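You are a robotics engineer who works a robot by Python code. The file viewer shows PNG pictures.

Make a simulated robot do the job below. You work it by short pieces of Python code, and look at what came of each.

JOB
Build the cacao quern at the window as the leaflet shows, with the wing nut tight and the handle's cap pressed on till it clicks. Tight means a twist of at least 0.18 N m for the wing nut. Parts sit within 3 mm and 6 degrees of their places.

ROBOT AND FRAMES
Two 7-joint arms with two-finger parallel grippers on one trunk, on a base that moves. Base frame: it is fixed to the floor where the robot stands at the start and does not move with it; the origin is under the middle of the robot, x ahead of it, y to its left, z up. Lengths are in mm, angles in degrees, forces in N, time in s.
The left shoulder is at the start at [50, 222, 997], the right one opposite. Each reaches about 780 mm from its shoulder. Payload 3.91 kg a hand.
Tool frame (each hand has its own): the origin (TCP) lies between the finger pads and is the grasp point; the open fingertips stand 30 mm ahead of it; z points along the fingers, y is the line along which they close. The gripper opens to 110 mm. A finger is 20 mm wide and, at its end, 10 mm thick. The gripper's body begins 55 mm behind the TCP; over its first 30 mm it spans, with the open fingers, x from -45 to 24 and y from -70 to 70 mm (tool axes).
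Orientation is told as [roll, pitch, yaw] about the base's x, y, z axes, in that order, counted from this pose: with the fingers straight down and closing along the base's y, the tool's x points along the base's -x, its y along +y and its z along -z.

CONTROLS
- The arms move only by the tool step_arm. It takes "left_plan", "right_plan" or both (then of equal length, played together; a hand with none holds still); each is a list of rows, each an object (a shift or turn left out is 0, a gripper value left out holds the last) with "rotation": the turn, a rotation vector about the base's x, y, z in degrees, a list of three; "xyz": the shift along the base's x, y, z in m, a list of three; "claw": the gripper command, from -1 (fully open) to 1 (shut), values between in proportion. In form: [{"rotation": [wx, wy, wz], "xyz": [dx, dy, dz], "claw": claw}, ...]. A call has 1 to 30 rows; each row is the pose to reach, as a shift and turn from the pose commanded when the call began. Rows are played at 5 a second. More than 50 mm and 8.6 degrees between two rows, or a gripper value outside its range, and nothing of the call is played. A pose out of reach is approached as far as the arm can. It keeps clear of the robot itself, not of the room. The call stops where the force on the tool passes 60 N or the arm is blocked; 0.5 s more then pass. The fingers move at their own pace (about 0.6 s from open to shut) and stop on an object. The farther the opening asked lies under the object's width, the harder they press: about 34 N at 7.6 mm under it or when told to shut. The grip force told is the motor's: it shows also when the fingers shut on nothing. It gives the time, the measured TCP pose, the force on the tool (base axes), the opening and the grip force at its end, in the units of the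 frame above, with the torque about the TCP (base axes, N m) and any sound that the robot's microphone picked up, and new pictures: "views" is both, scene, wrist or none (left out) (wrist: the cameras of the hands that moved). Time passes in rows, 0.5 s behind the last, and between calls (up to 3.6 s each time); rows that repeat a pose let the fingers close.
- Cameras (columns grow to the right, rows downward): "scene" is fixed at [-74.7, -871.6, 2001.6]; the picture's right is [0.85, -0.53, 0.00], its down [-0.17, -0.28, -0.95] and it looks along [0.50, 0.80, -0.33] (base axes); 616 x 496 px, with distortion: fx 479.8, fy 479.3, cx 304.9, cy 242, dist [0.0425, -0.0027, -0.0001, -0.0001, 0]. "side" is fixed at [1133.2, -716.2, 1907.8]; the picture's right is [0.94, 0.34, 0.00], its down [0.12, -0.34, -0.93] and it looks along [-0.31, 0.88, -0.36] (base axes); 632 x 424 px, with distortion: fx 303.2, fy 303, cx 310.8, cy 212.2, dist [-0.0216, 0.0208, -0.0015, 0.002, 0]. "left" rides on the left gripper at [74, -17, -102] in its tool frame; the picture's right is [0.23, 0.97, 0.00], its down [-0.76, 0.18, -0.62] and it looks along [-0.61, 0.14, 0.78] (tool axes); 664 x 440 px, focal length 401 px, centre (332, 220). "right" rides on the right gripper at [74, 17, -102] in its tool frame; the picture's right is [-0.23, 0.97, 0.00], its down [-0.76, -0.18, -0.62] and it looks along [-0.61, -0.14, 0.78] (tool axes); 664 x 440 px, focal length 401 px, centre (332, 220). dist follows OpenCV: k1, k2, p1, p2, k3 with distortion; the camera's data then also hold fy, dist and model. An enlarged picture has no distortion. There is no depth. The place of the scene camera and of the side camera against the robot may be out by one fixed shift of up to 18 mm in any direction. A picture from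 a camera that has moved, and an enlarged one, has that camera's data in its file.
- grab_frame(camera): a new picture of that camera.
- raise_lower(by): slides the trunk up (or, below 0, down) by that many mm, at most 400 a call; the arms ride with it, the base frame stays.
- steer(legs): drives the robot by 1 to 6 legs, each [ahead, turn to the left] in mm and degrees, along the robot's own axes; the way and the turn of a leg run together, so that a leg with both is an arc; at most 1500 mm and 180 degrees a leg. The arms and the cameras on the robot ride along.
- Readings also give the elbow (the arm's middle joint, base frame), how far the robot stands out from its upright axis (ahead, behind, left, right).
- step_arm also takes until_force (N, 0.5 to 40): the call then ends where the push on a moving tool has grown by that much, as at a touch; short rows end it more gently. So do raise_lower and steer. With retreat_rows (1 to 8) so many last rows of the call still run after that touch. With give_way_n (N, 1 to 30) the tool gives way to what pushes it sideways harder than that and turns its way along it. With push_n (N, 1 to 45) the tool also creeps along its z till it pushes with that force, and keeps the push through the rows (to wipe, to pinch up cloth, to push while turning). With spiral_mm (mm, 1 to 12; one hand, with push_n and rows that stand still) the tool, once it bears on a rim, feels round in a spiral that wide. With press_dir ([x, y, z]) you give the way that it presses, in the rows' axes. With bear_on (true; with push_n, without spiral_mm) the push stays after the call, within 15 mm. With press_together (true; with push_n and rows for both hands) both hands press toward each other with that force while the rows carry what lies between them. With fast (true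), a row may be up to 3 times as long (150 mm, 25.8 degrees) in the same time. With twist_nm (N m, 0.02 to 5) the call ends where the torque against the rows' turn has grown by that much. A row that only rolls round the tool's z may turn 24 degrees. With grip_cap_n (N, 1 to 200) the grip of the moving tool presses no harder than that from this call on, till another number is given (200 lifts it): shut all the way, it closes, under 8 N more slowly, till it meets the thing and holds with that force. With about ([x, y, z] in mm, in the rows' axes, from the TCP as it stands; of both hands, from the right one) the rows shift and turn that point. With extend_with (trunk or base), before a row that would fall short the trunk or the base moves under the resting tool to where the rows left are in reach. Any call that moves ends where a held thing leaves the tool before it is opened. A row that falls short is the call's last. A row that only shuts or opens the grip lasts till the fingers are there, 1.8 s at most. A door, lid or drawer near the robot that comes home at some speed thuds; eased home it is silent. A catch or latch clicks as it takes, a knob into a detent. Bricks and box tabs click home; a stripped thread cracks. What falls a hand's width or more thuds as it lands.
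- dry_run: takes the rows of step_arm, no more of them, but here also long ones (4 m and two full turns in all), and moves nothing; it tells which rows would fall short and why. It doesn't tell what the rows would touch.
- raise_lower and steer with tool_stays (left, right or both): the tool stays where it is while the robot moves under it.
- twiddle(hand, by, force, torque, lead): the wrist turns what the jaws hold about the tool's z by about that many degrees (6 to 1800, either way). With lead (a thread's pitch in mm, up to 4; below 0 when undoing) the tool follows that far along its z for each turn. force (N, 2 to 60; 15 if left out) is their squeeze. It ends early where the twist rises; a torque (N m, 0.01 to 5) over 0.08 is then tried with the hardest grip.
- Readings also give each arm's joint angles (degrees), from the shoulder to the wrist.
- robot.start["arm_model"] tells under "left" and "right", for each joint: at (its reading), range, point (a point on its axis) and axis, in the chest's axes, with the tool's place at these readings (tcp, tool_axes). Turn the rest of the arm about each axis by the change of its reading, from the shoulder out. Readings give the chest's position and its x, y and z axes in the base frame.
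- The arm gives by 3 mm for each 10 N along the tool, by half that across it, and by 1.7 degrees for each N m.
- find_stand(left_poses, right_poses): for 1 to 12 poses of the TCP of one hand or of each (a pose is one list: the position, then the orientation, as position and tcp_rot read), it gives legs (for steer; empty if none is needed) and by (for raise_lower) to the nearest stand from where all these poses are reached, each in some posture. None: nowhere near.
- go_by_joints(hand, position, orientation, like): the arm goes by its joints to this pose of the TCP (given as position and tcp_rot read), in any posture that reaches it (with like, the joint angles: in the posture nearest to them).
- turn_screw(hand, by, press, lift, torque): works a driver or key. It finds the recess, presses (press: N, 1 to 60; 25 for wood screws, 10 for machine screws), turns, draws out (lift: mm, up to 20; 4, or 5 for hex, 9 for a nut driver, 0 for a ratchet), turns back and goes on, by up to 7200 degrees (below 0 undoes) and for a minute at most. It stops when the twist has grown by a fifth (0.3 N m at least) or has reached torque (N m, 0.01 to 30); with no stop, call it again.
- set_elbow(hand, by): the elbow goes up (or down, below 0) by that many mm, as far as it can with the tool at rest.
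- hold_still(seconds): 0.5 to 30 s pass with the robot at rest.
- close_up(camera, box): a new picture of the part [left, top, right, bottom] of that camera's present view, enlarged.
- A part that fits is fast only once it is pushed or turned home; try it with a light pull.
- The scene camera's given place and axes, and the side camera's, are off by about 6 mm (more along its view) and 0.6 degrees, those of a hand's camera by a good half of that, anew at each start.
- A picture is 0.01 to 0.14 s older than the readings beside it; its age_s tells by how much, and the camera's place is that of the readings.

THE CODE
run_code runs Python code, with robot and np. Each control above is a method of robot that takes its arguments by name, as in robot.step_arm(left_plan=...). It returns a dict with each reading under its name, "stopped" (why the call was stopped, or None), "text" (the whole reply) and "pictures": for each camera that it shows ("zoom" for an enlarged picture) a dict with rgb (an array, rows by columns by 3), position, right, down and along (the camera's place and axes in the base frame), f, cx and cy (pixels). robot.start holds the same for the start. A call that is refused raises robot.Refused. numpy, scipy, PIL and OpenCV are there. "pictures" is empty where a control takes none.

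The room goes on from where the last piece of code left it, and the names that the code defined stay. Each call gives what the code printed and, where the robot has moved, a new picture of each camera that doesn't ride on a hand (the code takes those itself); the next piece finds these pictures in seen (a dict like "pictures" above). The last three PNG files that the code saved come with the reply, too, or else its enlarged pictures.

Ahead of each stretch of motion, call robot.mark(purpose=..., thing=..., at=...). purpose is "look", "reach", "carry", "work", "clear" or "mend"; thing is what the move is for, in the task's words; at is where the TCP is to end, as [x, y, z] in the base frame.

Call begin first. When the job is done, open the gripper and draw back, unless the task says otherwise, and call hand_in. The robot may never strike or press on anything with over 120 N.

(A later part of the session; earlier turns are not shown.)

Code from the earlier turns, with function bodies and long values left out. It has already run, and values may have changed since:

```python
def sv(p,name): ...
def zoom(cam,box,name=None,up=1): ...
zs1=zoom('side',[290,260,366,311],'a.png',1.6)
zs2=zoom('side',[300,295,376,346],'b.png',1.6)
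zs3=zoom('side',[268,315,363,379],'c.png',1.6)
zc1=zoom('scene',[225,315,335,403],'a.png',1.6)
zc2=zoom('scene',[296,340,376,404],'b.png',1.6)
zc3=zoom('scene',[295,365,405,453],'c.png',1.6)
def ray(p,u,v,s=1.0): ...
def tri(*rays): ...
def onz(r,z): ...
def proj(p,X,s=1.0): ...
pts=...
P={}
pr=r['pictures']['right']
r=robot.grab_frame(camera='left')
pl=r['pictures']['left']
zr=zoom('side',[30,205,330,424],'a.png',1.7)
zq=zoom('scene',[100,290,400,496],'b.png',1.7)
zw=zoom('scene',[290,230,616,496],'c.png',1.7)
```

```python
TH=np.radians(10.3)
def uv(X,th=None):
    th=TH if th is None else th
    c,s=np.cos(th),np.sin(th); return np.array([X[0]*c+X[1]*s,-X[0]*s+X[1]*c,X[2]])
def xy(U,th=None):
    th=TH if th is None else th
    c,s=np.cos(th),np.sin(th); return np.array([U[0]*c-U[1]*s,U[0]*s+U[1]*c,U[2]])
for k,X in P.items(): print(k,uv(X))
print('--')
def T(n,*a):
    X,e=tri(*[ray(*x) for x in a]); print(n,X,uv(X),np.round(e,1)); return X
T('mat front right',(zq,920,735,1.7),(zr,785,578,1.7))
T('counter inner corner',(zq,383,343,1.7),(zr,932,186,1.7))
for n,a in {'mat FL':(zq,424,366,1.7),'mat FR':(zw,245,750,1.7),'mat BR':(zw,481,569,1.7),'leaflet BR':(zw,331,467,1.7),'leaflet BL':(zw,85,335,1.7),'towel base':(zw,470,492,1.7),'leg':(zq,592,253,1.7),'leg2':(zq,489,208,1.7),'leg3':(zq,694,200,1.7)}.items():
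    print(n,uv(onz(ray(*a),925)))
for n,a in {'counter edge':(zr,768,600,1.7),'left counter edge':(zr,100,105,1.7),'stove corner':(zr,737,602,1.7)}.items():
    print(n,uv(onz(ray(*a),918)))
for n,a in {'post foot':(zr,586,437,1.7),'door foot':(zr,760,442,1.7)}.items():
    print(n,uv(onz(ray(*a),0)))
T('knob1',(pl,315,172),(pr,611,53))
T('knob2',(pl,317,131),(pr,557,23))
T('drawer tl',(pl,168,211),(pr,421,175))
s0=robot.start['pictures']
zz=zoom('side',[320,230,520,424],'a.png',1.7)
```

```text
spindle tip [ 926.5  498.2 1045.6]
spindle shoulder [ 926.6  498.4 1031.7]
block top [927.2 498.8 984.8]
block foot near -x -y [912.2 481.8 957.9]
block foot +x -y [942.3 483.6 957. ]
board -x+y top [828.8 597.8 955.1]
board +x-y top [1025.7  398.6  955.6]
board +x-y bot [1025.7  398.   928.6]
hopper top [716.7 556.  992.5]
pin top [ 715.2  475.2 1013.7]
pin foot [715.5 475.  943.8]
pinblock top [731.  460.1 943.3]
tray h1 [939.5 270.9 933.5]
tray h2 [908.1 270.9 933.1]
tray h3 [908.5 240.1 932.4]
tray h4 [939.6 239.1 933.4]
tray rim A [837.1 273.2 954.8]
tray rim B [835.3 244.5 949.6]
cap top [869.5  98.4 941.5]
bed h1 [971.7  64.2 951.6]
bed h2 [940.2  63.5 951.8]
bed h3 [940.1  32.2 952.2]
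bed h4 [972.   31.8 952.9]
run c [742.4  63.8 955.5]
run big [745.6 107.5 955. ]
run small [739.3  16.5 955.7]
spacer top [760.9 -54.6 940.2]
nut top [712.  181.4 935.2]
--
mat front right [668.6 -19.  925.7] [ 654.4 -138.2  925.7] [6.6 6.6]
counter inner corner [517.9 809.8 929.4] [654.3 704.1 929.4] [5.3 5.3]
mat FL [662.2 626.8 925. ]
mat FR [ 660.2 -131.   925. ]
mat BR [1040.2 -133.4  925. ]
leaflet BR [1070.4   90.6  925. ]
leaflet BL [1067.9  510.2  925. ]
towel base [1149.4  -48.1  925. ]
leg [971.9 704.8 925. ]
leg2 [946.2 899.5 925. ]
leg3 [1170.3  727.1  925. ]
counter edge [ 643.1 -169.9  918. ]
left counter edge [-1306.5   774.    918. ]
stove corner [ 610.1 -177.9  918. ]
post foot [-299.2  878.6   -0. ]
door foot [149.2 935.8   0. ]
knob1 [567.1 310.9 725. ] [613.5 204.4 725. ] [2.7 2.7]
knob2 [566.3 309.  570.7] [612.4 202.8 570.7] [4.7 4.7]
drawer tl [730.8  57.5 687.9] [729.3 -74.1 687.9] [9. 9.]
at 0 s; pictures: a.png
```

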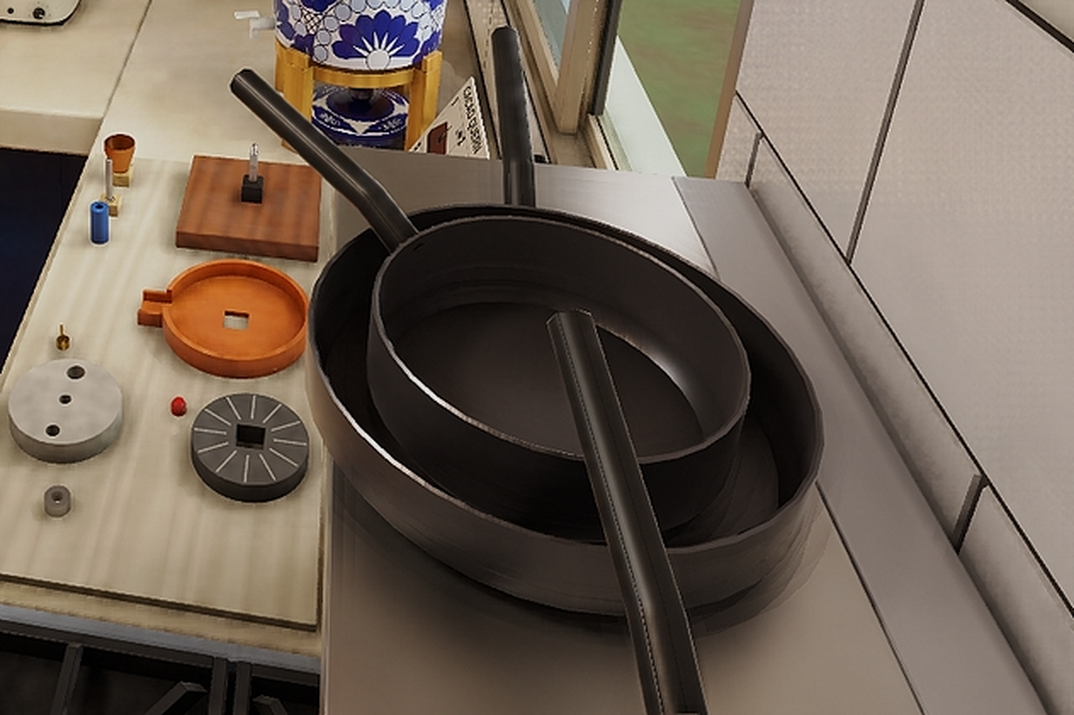

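```python
def ony(r,y):
    o,d=r; return o+d*(y-o[1])/d[1]
for y in (-130,-170,-210):
    print(y,'left knee hub',ony(ray(zr,553,660,1.7),-y-60),'knee front',ony(ray(zr,613,630,1.7),-y), 'hip R',ony(ray(zr,228,630,1.7),y),'wheel L',ony(ray(zr,490,672,1.7),-y))
T('shelf corner',(zw,562,100,1.7),(zz,335,145,1.7))
T('handle2 tip',(zw,612,45,1.7),(zz,505,32,1.7))
T('tap',(zq,490,113,1.7),(zz,240,17,1.7))
from scipy.spatial.transform import Rotation as R
from scipy.optimize import least_squares
AM=robot.start['arm_model']
def fk(hand,q,allp=False):
    m=AM[hand]; Rr=np.eye(3); t=np.zeros(3); pts=[]
    for i in range(7):
        p=np.array(m['point'][i]); a=np.array(m['axis'][i]); a=a/np.linalg.norm(a)
        pts.append(Rr@p+t)
        Ri=R.from_rotvec(a*np.radians(q[i]-m['at'][i])).as_matrix()
        t=Rr@(p-Ri@p)+t; Rr=Rr@Ri
    X=Rr@np.array(m['tcp'])+t; M=Rr@np.array(m['tool_axes']).T
    return (X,M,pts) if allp else (X,M)
R0=np.diag([-1.,1,-1])
def rpy2M(rpy): return R.from_euler('xyz',rpy,degrees=True).as_matrix()@R0
def M2rpy(M): return R.from_matrix(M@R0.T).as_euler('xyz',degrees=True)
for h in ('left','right'):
    print(fk(h,[0,0,0,0,0,0,0],True))
zf=zoom('side',[90,300,250,424],'a.png',1.5)
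zg=zoom('side',[150,205,240,345],'b.png',1.7)
zh=zoom('scene',[170,290,320,460],'c.png',1.7)
```

```text
-130 left knee hub [171.   70.  433.3] knee front [239.8 130.  455.1] hip R [-206.9 -130.   579.4] wheel L [-59.  130.  217.3]
-170 left knee hub [122.  110.  358.3] knee front [197.6 170.  386.4] hip R [-115.5 -170.   670. ] wheel L [-115.4  170.   137.4]
-210 left knee hub [ 73.1 150.  283.3] knee front [155.3 210.  317.8] hip R [ -24.  -210.   760.7] wheel L [-171.7  210.    57.5]
shelf corner [1031.4    2.6 1474.8] [1015.2 -181.9 1474.8] [8.4 8.4]
handle2 tip [1138.    49.8 1528. ] [1128.6 -154.5 1528. ] [23.8 23.8]
tap [ 725.7  931.4 1115.3] [ 880.6  786.6 1115.3] [9.1 9.1]
(array([  49.9,  222.2, -775.6]), array([[-1.,  0.,  0.],
       [ 0.,  1., -0.],
       [-0., -0., -1.]]), [array([ 50. , 157.8,   0. ]), array([ 50. , 222.2,   0. ]), array([ 50. , 222.2, -89.3]), array([  70. ,  222.1, -297.6]), array([  50. ,  222.2, -389.8]), array([  50. ,  222.2, -585.6]), array([  49.9,  222.2, -640.6])])
(array([  50. , -222.1, -775.6]), array([[-1.,  0.,  0.],
       [ 0.,  1.,  0.],
       [-0.,  0., -1.]]), [array([  50. , -157.8,    0. ]), array([  50. , -222.2,    0. ]), array([  50. , -222.2,  -89.3]), array([  70. , -222.2, -297.6]), array([  50. , -222.1, -389.8]), array([  50. , -222.2, -585.6]), array([  50. , -222.1, -640.6])])
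at 0 s; pictures: a.png, b.png, c.png
```

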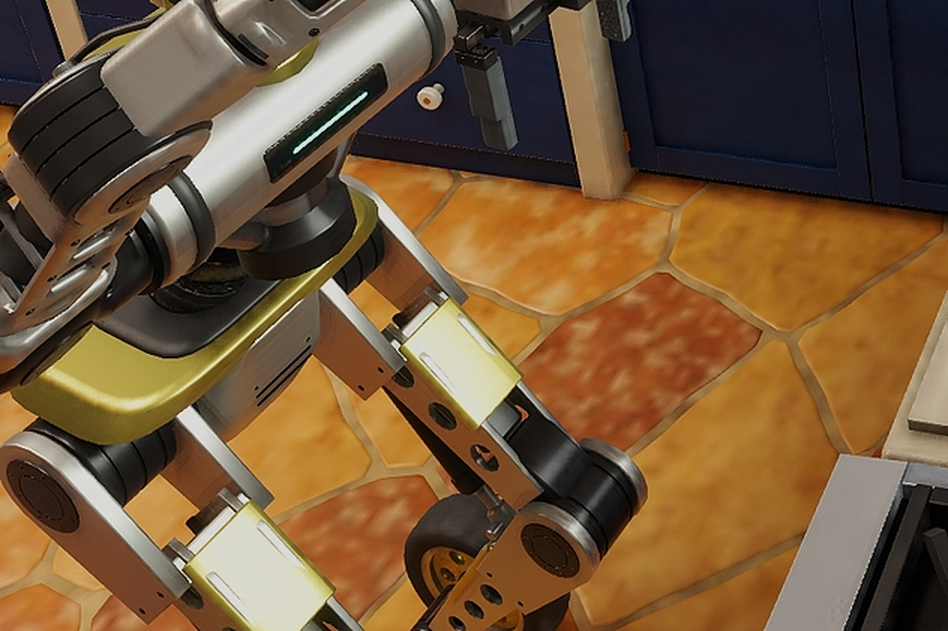

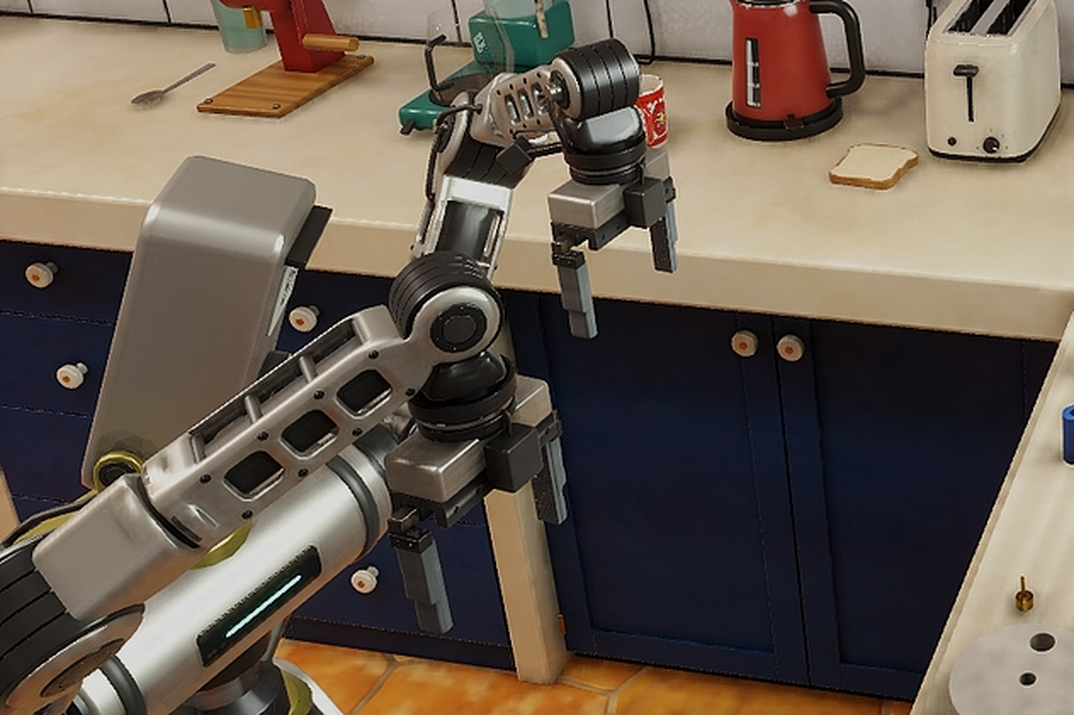

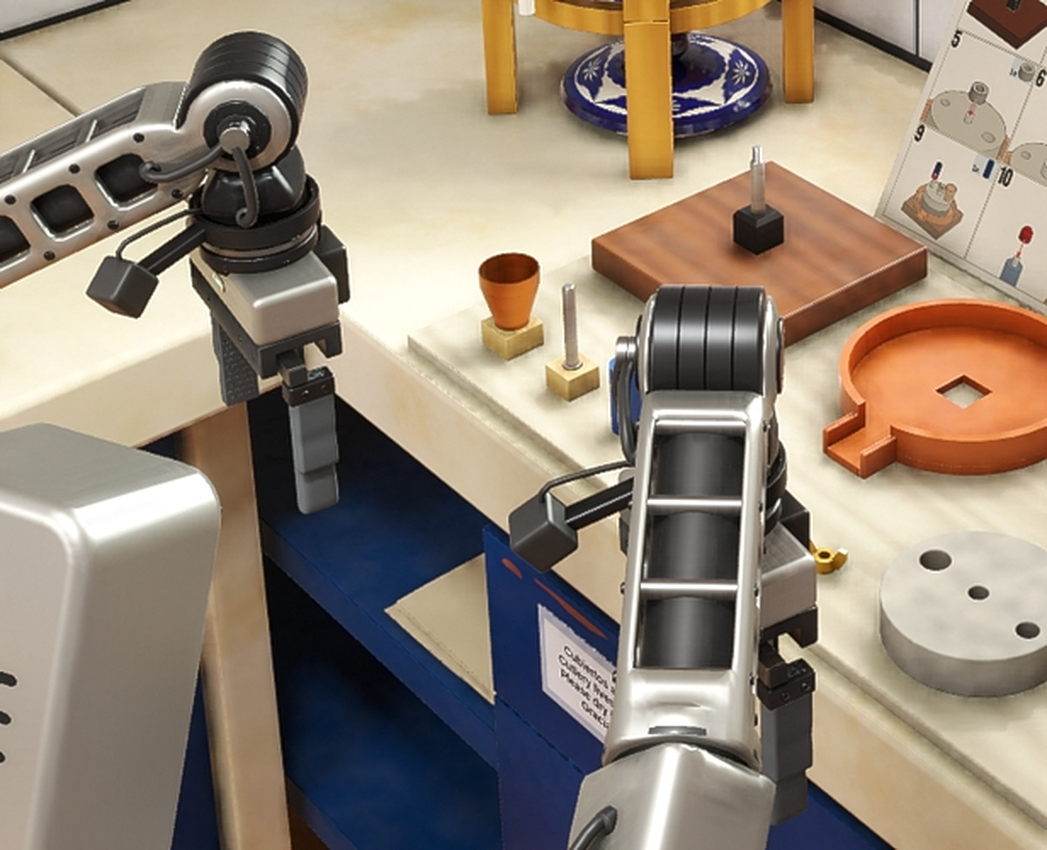

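```python
T('L tip -y',(zh,319,506,1.7),(zg,584,332,1.7)); print('  true 293.5 217.6 1166.4')
T('R tip -y',(zh,787,814,1.7),(zg,436,627,1.7)); print('  true 401.7 -89.5 1137.8')
print('LED',ony(ray(zf,325,125,1.5),0))
print('collar front',ony(ray(zf,335,245,1.5),0))
for z in (740,780,820): print('pelvis front',z,onz(ray(zf,250,375,1.5),z),onz(ray(zf,375,215,1.5),z),onz(ray(zf,130,440,1.5),z))
f1=zoom('scene',[186,352,222,396],'a.png',1.5)
f2=zoom('side',[185,232,230,277],'b.png',1.5)
f3=zoom('side',[160,290,210,338],'c.png',1.5)
```

```text
L tip -y [ 287.   222.7 1178.5] [ 322.2  167.8 1178.5] [3.3 3.3]
  true 293.5 217.6 1166.4
R tip -y [ 401.2  -84.6 1150.1] [ 379.6 -155.  1150.1] [4.8 4.8]
  true 401.7 -89.5 1137.8
LED [105.2   0.  999.4]
collar front [ 79.1   0.  859.1]
pelvis front 740 [ 10.6 -57.1 740. ] [-34.8 124.3 740. ] [ -29.1 -139.4  740. ]
pelvis front 780 [ 49.1 -79.7 780. ] [  5.2  95.5 780. ] [  10.7 -159.2  780. ]
pelvis front 820 [  87.5 -102.3  820. ] [ 45.2  66.7 820. ] [  50.5 -178.9  820. ]
at 0 s; pictures: a.png, b.png, c.png
```

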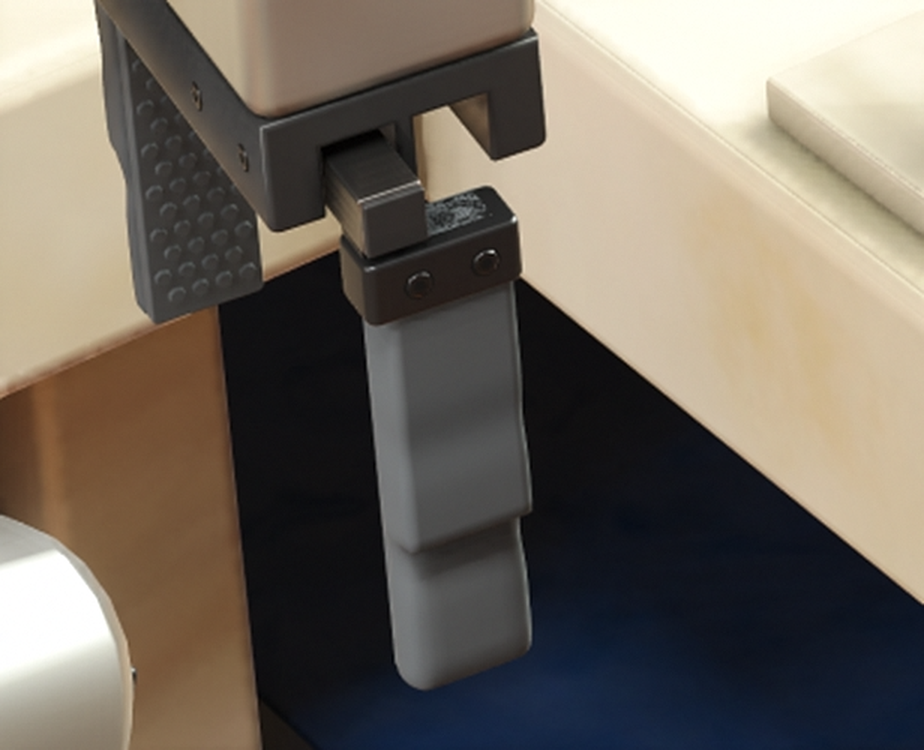

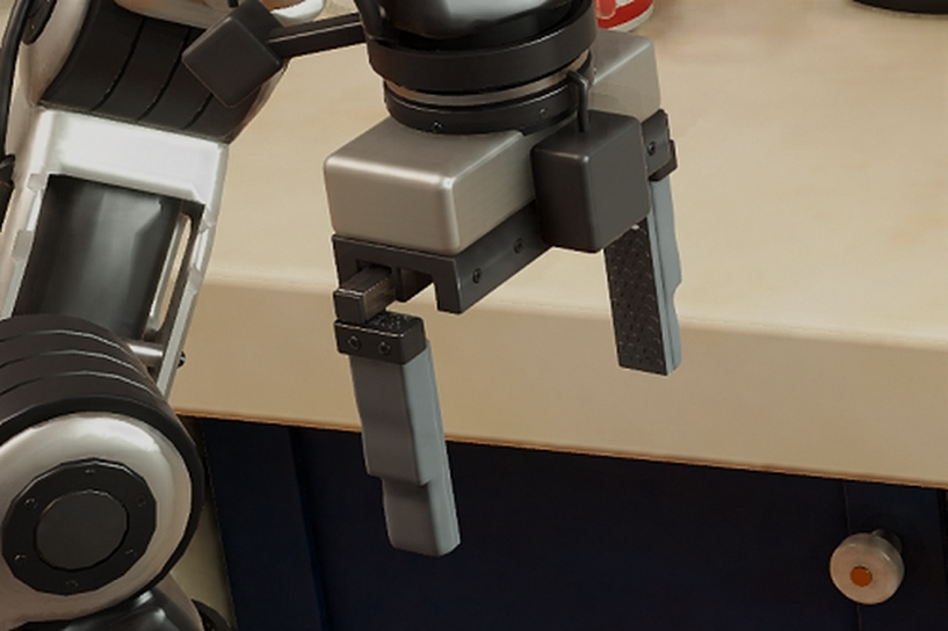

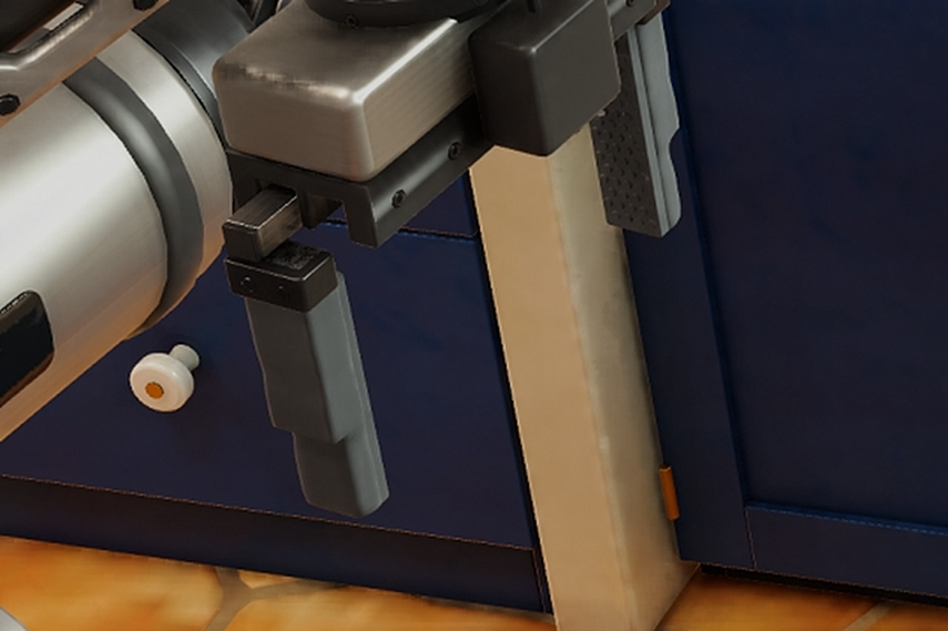

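```python
def ik(hand,X,M,q0,w=0.002):
    m=AM[hand]; lo=np.array([r[0] for r in m['range']])+3; hi=np.array([r[1] for r in m['range']])-3
    lo[3]=18
    q0=np.clip(q0,lo+0.1,hi-0.1)
    def f(q):
        x,Mq=fk(hand,q)
        return np.r_[x-X,R.from_matrix(Mq@M.T).as_rotvec()*200,w*(q-q0)]
    s=least_squares(f,q0,bounds=(lo,hi),max_nfev=60)
    return s.x,np.linalg.norm(s.fun[:6])
def Rz(a): return R.from_euler('z',a,degrees=True).as_matrix()
def Ry(a): return R.from_euler('y',a,degrees=True).as_matrix()
def Rx(a): return R.from_euler('x',a,degrees=True).as_matrix()
def HM(az,pitch,flip=True):
    # fingers lean toward azimuth az by pitch; camera on the far side if flip
    return Rz(az)@Ry(-pitch)@(Rz(180) if flip else np.eye(3))@R0
def tochest(X,M,st):
    u,v,hd,z=st; Q=Rz(hd).T
    return Q@(np.array(X,float)-[u,v,z]),Q@M
def pair(c,az,pitch,rad,ztip):
    M=HM(az,pitch); n=Rz(az)@[0,1,0]
    tip=np.array([c[0],c[1],ztip],float)
    return (tip+n*rad-30*M[:,2],M),(tip-n*rad-30*M[:,2],M)
def wd(hand,X,M,st):
    x,m=tochest(X,M,st); W=x-190*m[:,2]
    return np.linalg.norm(W-[50,222.2 if hand=='left' else -222.2,0])
for st in [(450,270,0,1200),(450,290,0,1200),(450,270,10,1200),(450,270,20,1200),(470,280,0,1200),(470,280,10,1200)]:
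    print('stand',st)
    for pitch in (20,30,40):
        o=[]
        for n,c,az,rad,z in [('trayP',(924,255),0,91,925),('trayS',(927,498),0,91,1045),('bedP',(956,48),0,90,925),('bedS',(927,498),0,90,1055),('runP',(742,64),-110,90,930),('runS',(927,498),74,90,1060),('runP2',(742,64),-120,90,930),('runS2',(927,498),64,90,1060)]:
            L,Rr=pair(c,az,pitch,rad,z); o.append('%s %d/%d'%(n,wd('left',*L,st),wd('right',*Rr,st)))
        print(' ',pitch,' '.join(o))
    print('  left vertical:',[(n,int(wd('left',X,HM(0,0),st))) for n,X in [('spindle',(927,498,1060)),('nut',(712,181,945)),('cap',(870,98,945)),('spacer',(761,-55,945)),('pin',(715,475,1000)),('handle',(927,545,1110))]])
```

```text
stand (450, 270, 0, 1200)
  20 trayP 384/373 trayS 368/505 bedP 524/397 bedS 369/507 runP 528/226 runS 329/609 runP2 546/246 runS2 320/589
  30 trayP 356/345 trayS 333/480 bedP 502/367 bedS 334/481 runP 515/258 runS 323/581 runP2 538/280 runS2 306/557
  40 trayP 335/323 trayS 301/459 bedP 485/344 bedS 302/460 runP 507/291 runS 320/556 runP2 534/314 runS2 297/529
  left vertical: [('spindle', 429), ('nut', 382), ('cap', 544), ('spacer', 609), ('pin', 215), ('handle', 441)]
stand (450, 290, 0, 1200)
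  20 trayP 392/368 trayS 363/491 bedP 538/402 bedS 365/493 runP 542/217 runS 332/598 runP2 561/236 runS2 322/578
  30 trayP 365/339 trayS 328/465 bedP 516/372 bedS 329/467 runP 529/247 runS 328/570 runP2 552/270 runS2 310/546
  40 trayP 344/316 trayS 296/443 bedP 500/349 bedS 296/444 runP 520/279 runS 327/546 runP2 548/303 runS2 303/518
  left vertical: [('spindle', 430), ('nut', 398), ('cap', 559), ('spacer', 627), ('pin', 218), ('handle', 439)]
stand (450, 270, 10, 1200)
  20 trayP 422/334 trayS 404/470 bedP 557/364 bedS 406/472 runP 558/190 runS 368/572 runP2 576/209 runS2 359/552
  30 trayP 393/307 trayS 369/446 bedP 533/335 bedS 370/448 runP 547/223 runS 362/543 runP2 569/244 runS2 346/519
  40 trayP 371/286 trayS 337/426 bedP 515/313 bedS 338/427 runP 540/258 runS 359/518 runP2 567/280 runS2 336/491
  left vertical: [('spindle', 469), ('nut', 409), ('cap', 575), ('spacer', 632), ('pin', 255), ('handle', 479)]
stand (450, 270, 20, 1200)
  20 trayP 458/296 trayS 443/434 bedP 586/337 bedS 444/436 runP 586/154 runS 406/533 runP2 603/172 runS2 398/513
  30 trayP 429/269 trayS 408/410 bedP 562/310 bedS 409/412 runP 576/188 runS 400/504 runP2 598/208 runS2 384/480
  40 trayP 405/250 trayS 376/391 bedP 542/290 bedS 376/393 runP 570/224 runS 396/478 runP2 597/244 runS2 374/451
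  left vertical: [('spindle', 508), ('nut', 433), ('cap', 603), ('spacer', 650), ('pin', 294), ('handle', 518)]
stand (470, 280, 0, 1200)
  20 trayP 370/352 trayS 346/484 bedP 517/380 bedS 348/486 runP 522/205 runS 311/587 runP2 541/224 runS2 302/567
  30 trayP 343/323 trayS 311/459 bedP 496/351 bedS 312/461 runP 508/238 runS 306/559 runP2 531/259 runS2 289/535
  40 trayP 323/302 trayS 279/438 bedP 480/328 bedS 280/440 runP 499/271 runS 305/534 runP2 527/294 runS2 281/507
  left vertical: [('spindle', 410), ('nut', 379), ('cap', 538), ('spacer', 610), ('pin', 197), ('handle', 421)]
stand (470, 280, 10, 1200)
  20 trayP 407/313 trayS 383/450 bedP 548/348 bedS 384/452 runP 552/169 runS 350/550 runP2 570/188 runS2 341/530
  30 trayP 379/285 trayS 347/426 bedP 526/320 bedS 348/428 runP 539/203 runS 345/521 runP2 562/224 runS2 328/498
  40 trayP 358/265 trayS 315/407 bedP 509/299 bedS 316/408 runP 531/238 runS 343/495 runP2 558/260 runS2 319/468
  left vertical: [('spindle', 449), ('nut', 405), ('cap', 568), ('spacer', 631), ('pin', 236), ('handle', 458)]
at 0 s; pictures: none, as the robot has not moved
```

```python
robot.mark(purpose='reach',thing='tray',at=[845,505,1060])
r=robot.raise_lower(by=200); print(r['text'])
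k1=zoom('side',[90,280,250,424],'a.png',1.5)
```

```text
clock: 3.0
left_position: [292.9, 277.5, 1396.2]
left_tcp_rot: [-0.1, 0.0, 0.0]
left_ft_force: [0.4, -0.1, -0.3]
left_wrist_torque: [0.03, 0.0, 0.03]
left_width: 110.3
left_grasp_force: 0.1
left_joint angles: [0.6, 145.0, 35.5, 83.9, -30.6, 115.3, -152.8]
left_elbow: [63.4, 382.3, 1448.3]
right_position: [402.5, -28.7, 1367.8]
right_tcp_rot: [0.0, 0.0, 0.0]
right_ft_force: [0.0, 0.1, 0.0]
right_wrist_torque: [0.01, -0.01, 0.0]
right_width: 110.1
right_grasp_force: 0.0
right_joint angles: [139.6, 5.3, -98.2, 53.9, -46.1, 115.3, -124.8]
right_elbow: [246.3, -229.0, 1422.8]
trunk travel left (down, up): [-439.0, 43.0]
robot x, y, heading: [2.6, -0.8, -0.2]
stands out: [450.0, 293.0, 457.0, 298.0]
chest position: [-0.8, -0.0, 1196.2]
chest axes: [[1.0, 0.0, 0.0], [0.0, 1.0, 0.0], [0.0, 0.0, 1.0]]
at 3 s; pictures: scene, side, a.png
```

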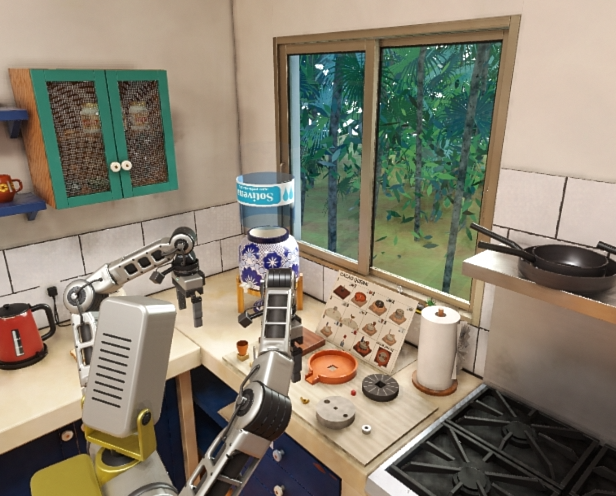

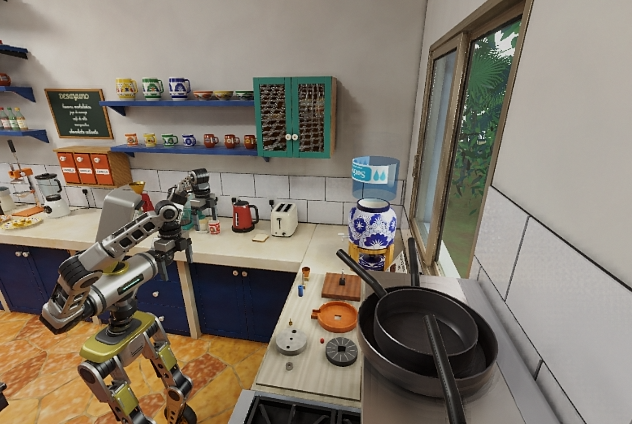

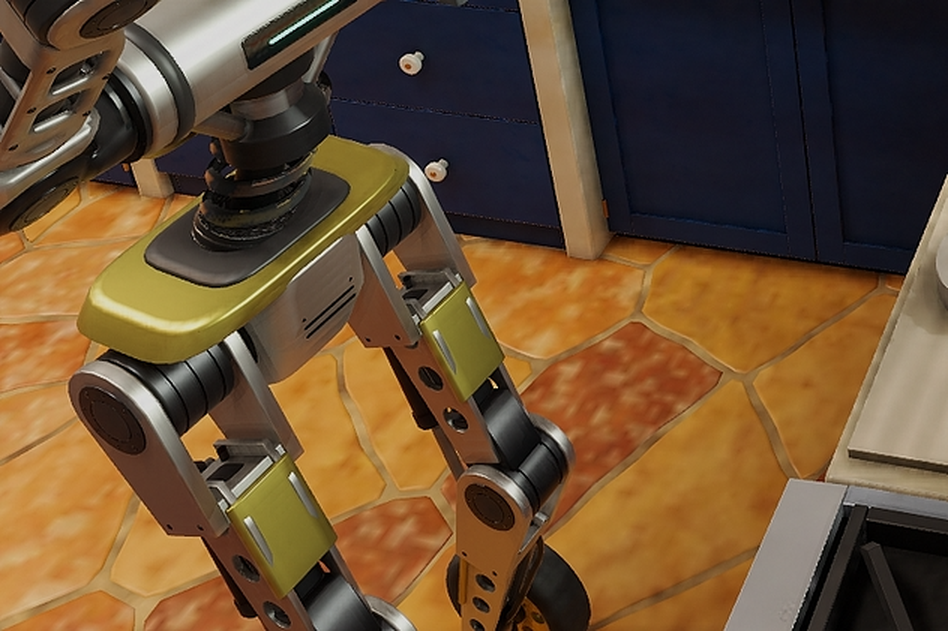

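```python
o1,d1=ray(zf,40,495,1.5); o2,d2=ray(k1,108,418,1.5)
hip,e=tri((o1,d1),(o2-[0,0,200],d2)); print('hip (low pose)',hip,e)
for y in (60,80,100,120,140):
    a=ony(ray(zf,548,548,1.5),y); b=ony(ray(k1,487,503,1.5),y)
    print(y,a,b,np.hypot(a[0]-hip[0],a[2]-hip[2]),np.hypot(b[0]-hip[0],b[2]-hip[2]-200))
k2=zoom('scene',[215,390,375,496],'a.png',1.6)
pr2=robot.grab_frame(camera='right')['pictures']['right']; sv(pr2,'b.png')
pl2=robot.grab_frame(camera='left')['pictures']['left']; sv(pl2,'c.png')
```

```text
hip (low pose) [-929.9  209.8 -149.7] [27.12602803486265, 27.126028034862646]
60 [180.7  60.  445.9] [121.3  60.  511.4] 1260.2631982164894 1147.857427775425
80 [156.2  80.  408.2] [ 95.2  80.  475.4] 1221.0238568371306 1109.7546445021128
100 [131.6 100.  370.6] [ 69.1 100.  439.4] 1182.1918444059042 1072.1395008757456
120 [107.1 120.  332.9] [ 43.  120.  403.4] 1143.8086478174964 1035.065161973613
140 [ 82.5 140.  295.2] [ 17.  140.  367.4] 1105.9209992093417 998.591864364074
at 3 s; pictures: a.png, b.png, c.png
```

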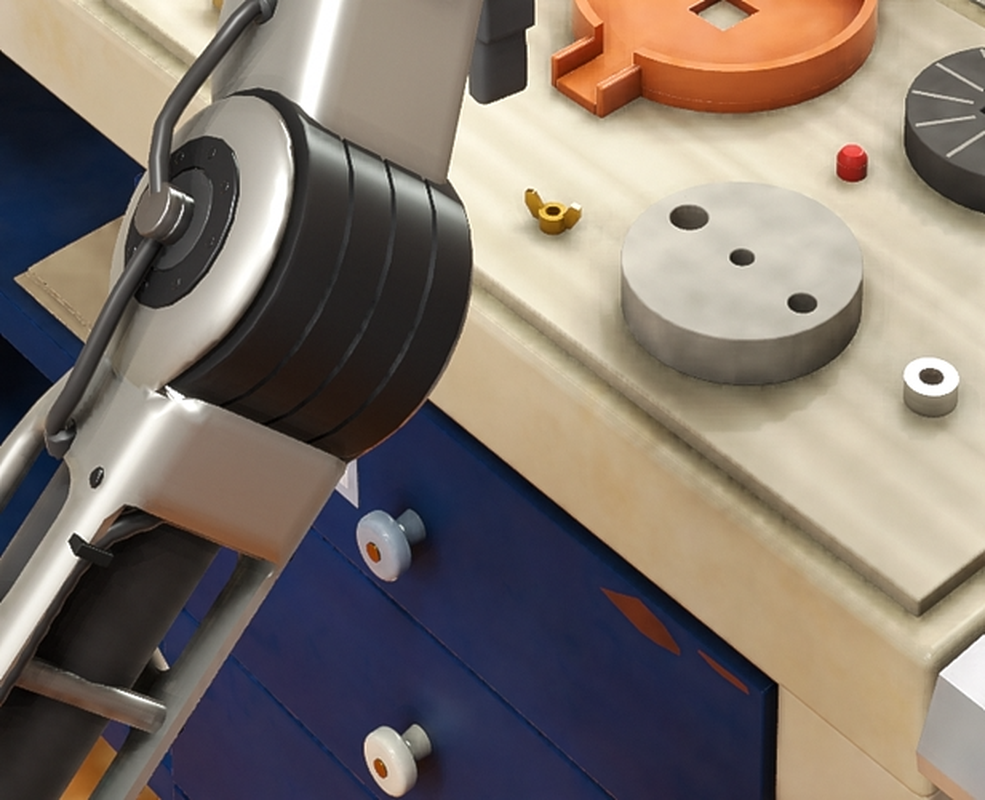

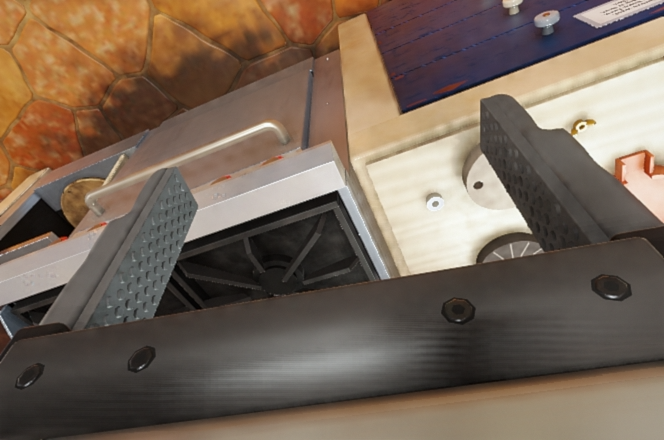

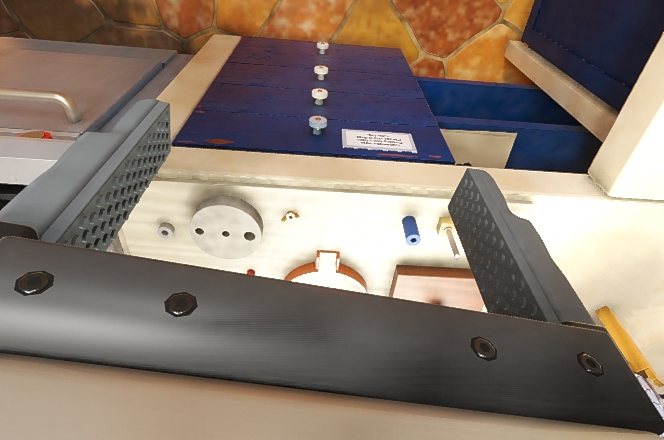

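```python
def sym(a,b):
    o1,d1=ray(k1,*a,1.5); o2,d2=ray(k1,*b,1.5); S=np.array([1,-1,1])
    return tri((o1,d1),(o2*S,d2*S))
print(sym((465,283),(228,514)),sym((420,322),(288,453)),sym((465,402),(336,540)),sym((504,358),(283,597)))
T('knob1 face',(k2,374,551,1.6),(pl2,318,118),(pr2,546,14),(pl,315,167),(pr,611,48))
T('knob1 base',(k2,414,523,1.6),(pl2,317,133),(pr2,547,31),(pl,314,184),(pr,611,70))
T('nut',(pl2,291,216),(pr2,585,129))
T('spacer',(pl2,166,231),(pr2,435,203))
T('run small',(pl2,198,231),(pr2,479,185))
T('drawer corner',(pl2,173,144),(pr2,402,113),(k2,776,684,1.6))
```

```text
(array([ 49. , 152.1, 725.8]), [1.0337411198757416, 1.033741119875884]) (array([ 50.1,  86. , 731.2]), [1.6278331095422527, 1.627833109542364]) (array([ 87.7,  87.7, 624.5]), [0.0994152405370562, 0.09941524053725395]) (array([ 87.6, 150.2, 625.7]), [1.1929437812249066, 1.1929437812249408])
knob1 face [549.6 304.7 748.9] [595.2 201.6 748.9] [11.7  6.4  9.6  4.1  9.3]
knob1 base [578.2 308.8 751.8] [624.  200.4 751.8] [11.5  8.  11.1  3.9  9.7]
nut [667.3 289.5 926.8] [708.3 165.6 926.8] [1.4 1.4]
spacer [759.2  67.2 920.8] [759.  -69.7 920.8] [3. 3.]
run small [718.  132.3 949.7] [730.1   1.8 949.7] [3.6 3.6]
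drawer corner [629.3  47.9 833.8] [627.8 -65.4 833.8] [ 7.3 10.8  8.7]
at 3 s; pictures: none, as the robot has not moved
```

```python
r=robot.raise_lower(by=40); print(r['chest position'],r['trunk travel left (down, up)'])
k3=zoom('side',[90,280,250,424],'a.png',1.5)
for y in (165,175,185): print(ony(ray(k1,574,458,1.5),y))
```

```text
[-1.6, -0.2, 1238.3] [-479.0, 3.0]
[148.9 165.  471.9]
[137.7 175.  455.6]
[126.5 185.  439.3]
at 4 s; pictures: scene, side, a.png
```

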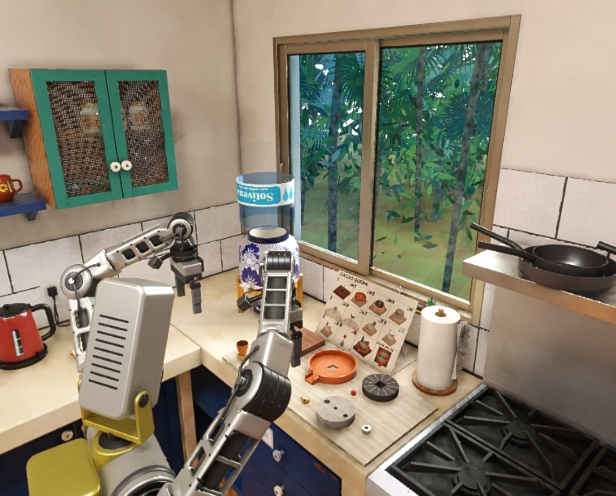

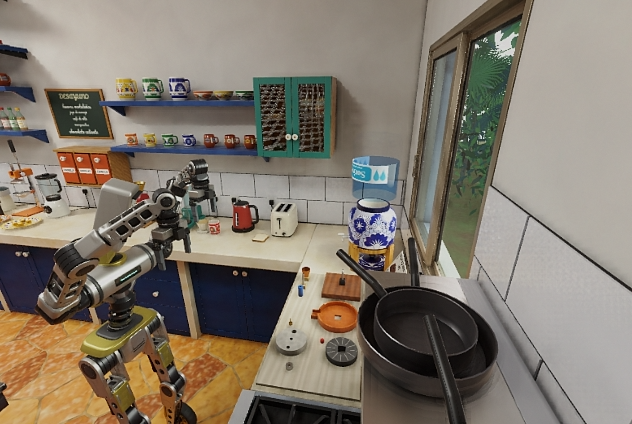

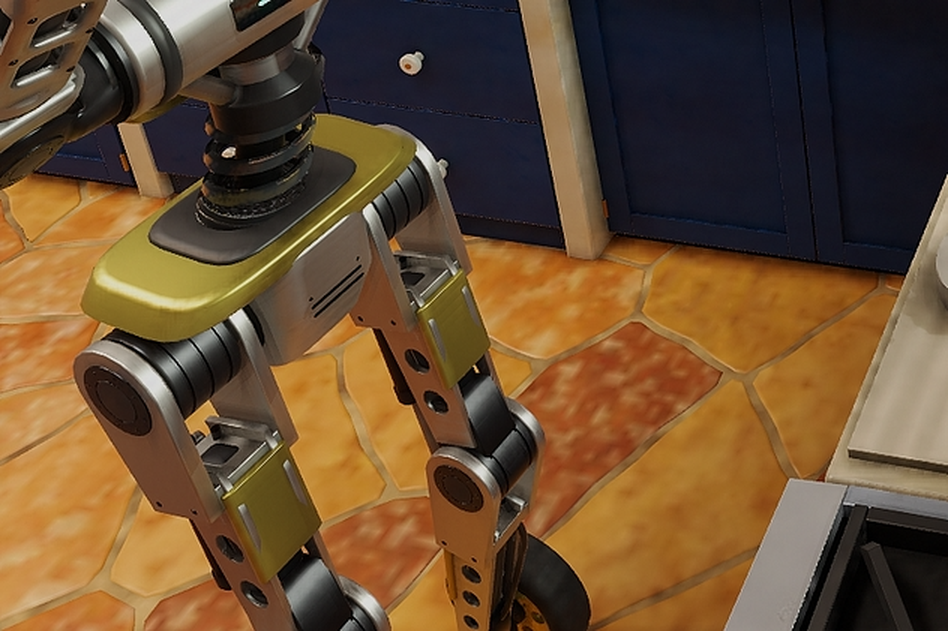

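```python
def arc(p,L,a):
    x,y,h=p; a_=np.radians(a); h_=np.radians(h)
    if abs(a)<1e-6: return np.array([x+L*np.cos(h_),y+L*np.sin(h_),h])
    r_=L/a_; return np.array([x+r_*(np.sin(h_+a_)-np.sin(h_)),y-r_*(np.cos(h_+a_)-np.cos(h_)),h+a])
p0=np.array(r['robot x, y, heading']); goal=np.array([377.6,338,17.3])
def f(v):
    L,a,b=v; return arc(arc(p0,L,a),L,b)-goal
s=least_squares(f,[280,70,-55]); L,a,b=s.x; print(s.x,s.fun)
robot.mark(purpose='reach',thing='tray',at=[845,505,1060])
r=robot.steer(legs=[[float(L),float(a)],[float(L),float(b)]]); print(r['text'])
print(uv([*r['robot x, y, heading'][:2],0]))
```

```text
[268.7  75.7 -58.2] [ 0. -0. -0.]
clock: 13.6
left_position: [292.1, 683.5, 1437.3]
left_tcp_rot: [-0.1, 0.0, 43.3]
left_ft_force: [0.8, -0.2, -0.8]
left_wrist_torque: [0.03, 0.02, 0.02]
left_width: 110.3
left_grasp_force: 0.0
left_joint angles: [0.6, 144.9, 35.6, 84.0, -30.7, 115.3, -152.8]
left_elbow: [53.8, 602.1, 1486.0]
right_position: [581.4, 533.6, 1407.7]
right_tcp_rot: [0.0, -0.1, 43.2]
right_ft_force: [-0.4, 0.1, 0.3]
right_wrist_torque: [0.0, -0.04, 0.01]
right_width: 110.1
right_grasp_force: 0.1
right_joint angles: [139.5, 5.3, -98.1, 54.0, -46.3, 115.3, -124.7]
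right_elbow: [606.2, 278.3, 1461.5]
trunk travel left (down, up): [-479.0, 3.0]
robot x, y, heading: [266.8, 277.7, 43.2]
stands out: [450.0, 293.0, 457.0, 298.0]
chest position: [268.8, 280.3, 1237.9]
chest axes: [[0.7284, 0.6852, 0.0], [-0.6852, 0.7284, 0.0], [0.0, 0.0, 1.0]]
stops so far: 1
stopped in leg 2: the robot was blocked (the scanner: something stands in the base's way); the commanded pose is now the measured one
[312.2 225.5   0. ]
at 14 s; pictures: scene, side
```

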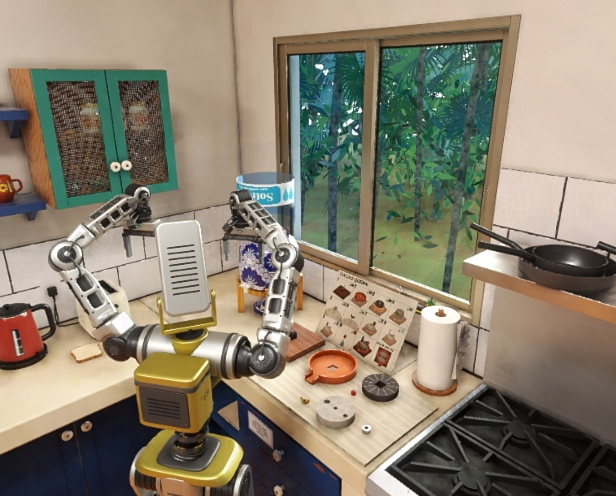

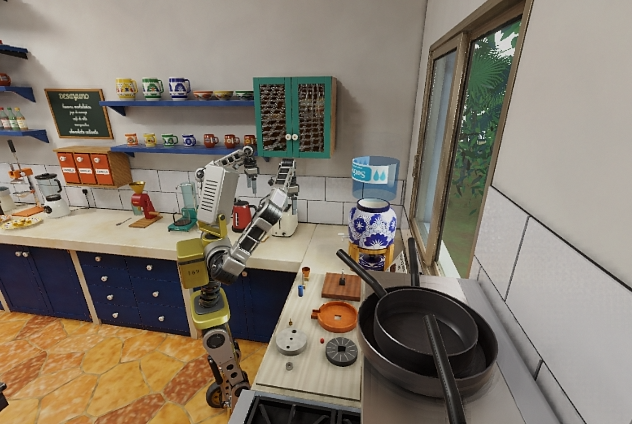

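```python
k4=zoom('side',[170,290,330,424],'a.png',1.5)
k5=zoom('scene',[120,380,340,496],'b.png',1.6)
pr3=robot.grab_frame(camera='right')['pictures']['right']; sv(pr3,'c.png')
pl3=robot.grab_frame(camera='left')['pictures']['left']
def pose_uv(U,az,pitch):
    M=Rz(np.degrees(TH))@HM(az,pitch); return [*map(float,xy(U)),*map(float,M2rpy(M))]
print(robot.find_stand(left_poses=[pose_uv((923,483,1050),0,0)]))
print(robot.find_stand(right_poses=[pose_uv((1040,240,1000),0,0)],left_poses=[pose_uv((1040,440,1000),0,0)]))
```

```text
{'stopped': None, 'text': 'legs: [[0.0, -90.0], [-75.0, 0.0]]\nby: 0.0', 'legs': [[0.0, -90.0], [-75.0, 0.0]], 'by': 0.0, 'pictures': {}}
{'stopped': None, 'text': 'legs: None\nby: None', 'legs': None, 'by': None, 'pictures': {}}
at 14 s; pictures: scene, side, a.png, b.png, c.png
```

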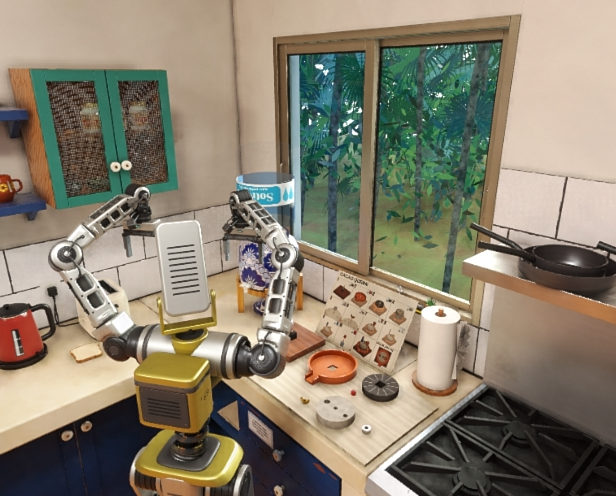

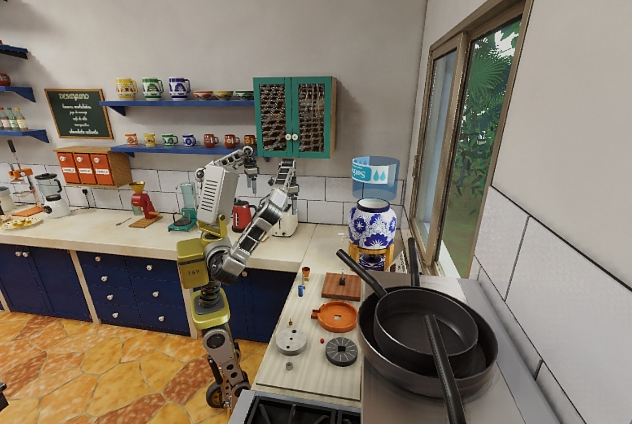

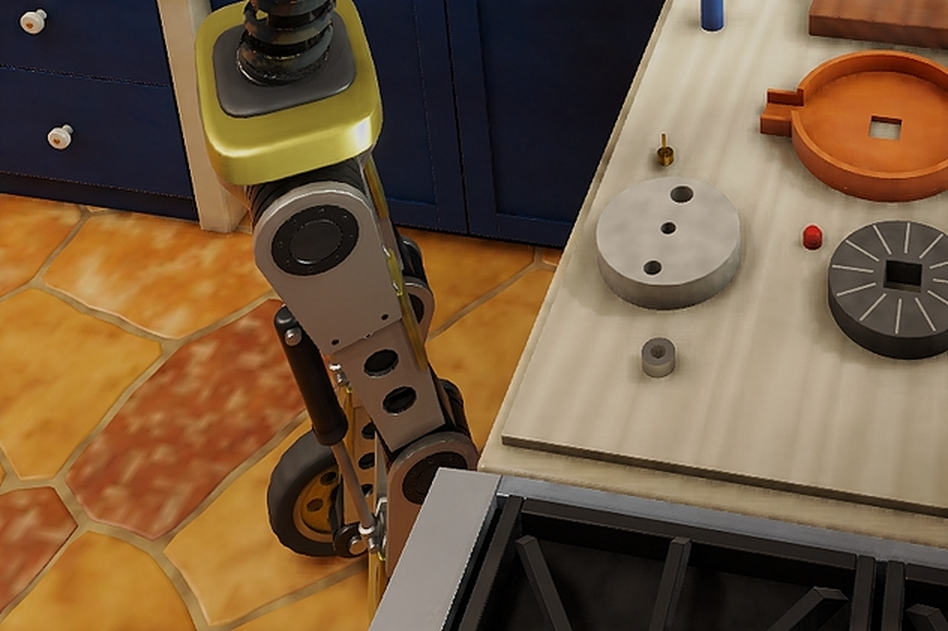

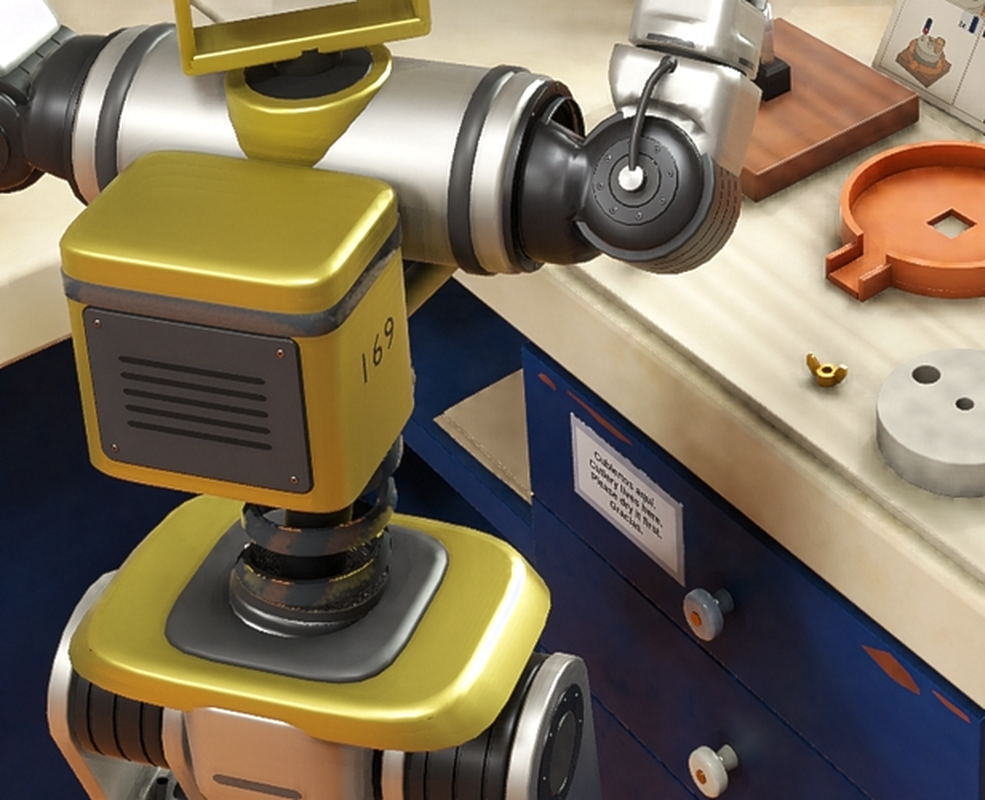

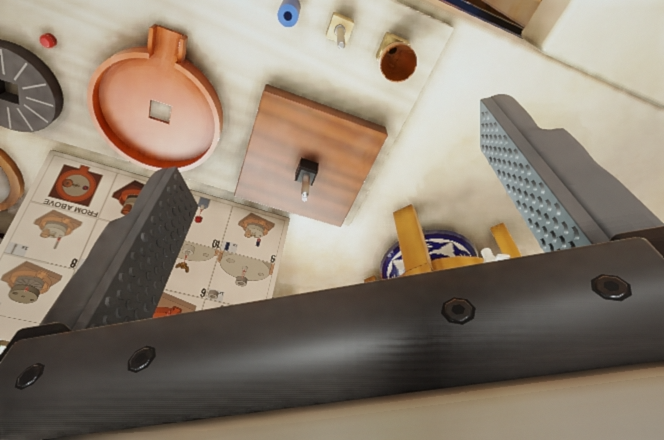

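```python
cur=np.array(r['robot x, y, heading'])
def stand_of(res):
    if res['legs'] is None: return None
    p=cur.copy()
    for L,a in res['legs']: p=arc(p,L,a)
    U=uv([p[0],p[1],0]); return (round(U[0]),round(U[1]),round(p[2]-np.degrees(TH),1),res['by'])
for vc in (265,400):
  for u in (860,900,930,960,990,1020):
    res=robot.find_stand(right_poses=[pose_uv((u,vc-222,1050),0,0)],left_poses=[pose_uv((u,vc+222,1050),0,0)])
    print(vc,u,stand_of(res),res['legs'])
```

```text
265 860 (294, 392, np.float64(2.9), 0.0) [[0.0, 63.4], [167.7, 0.0], [0.0, -93.4]]
265 900 None None
265 930 None None
265 960 None None
265 990 None None
265 1020 None None
400 860 (316, 496, np.float64(2.9), 0.0) [[0.0, 56.3], [270.4, 0.0], [0.0, -86.3]]
400 900 (316, 496, np.float64(2.9), 0.0) [[0.0, 56.3], [270.4, 0.0], [0.0, -86.3]]
400 930 None None
400 960 None None
400 990 None None
400 1020 None None
at 14 s; pictures: scene, side
```

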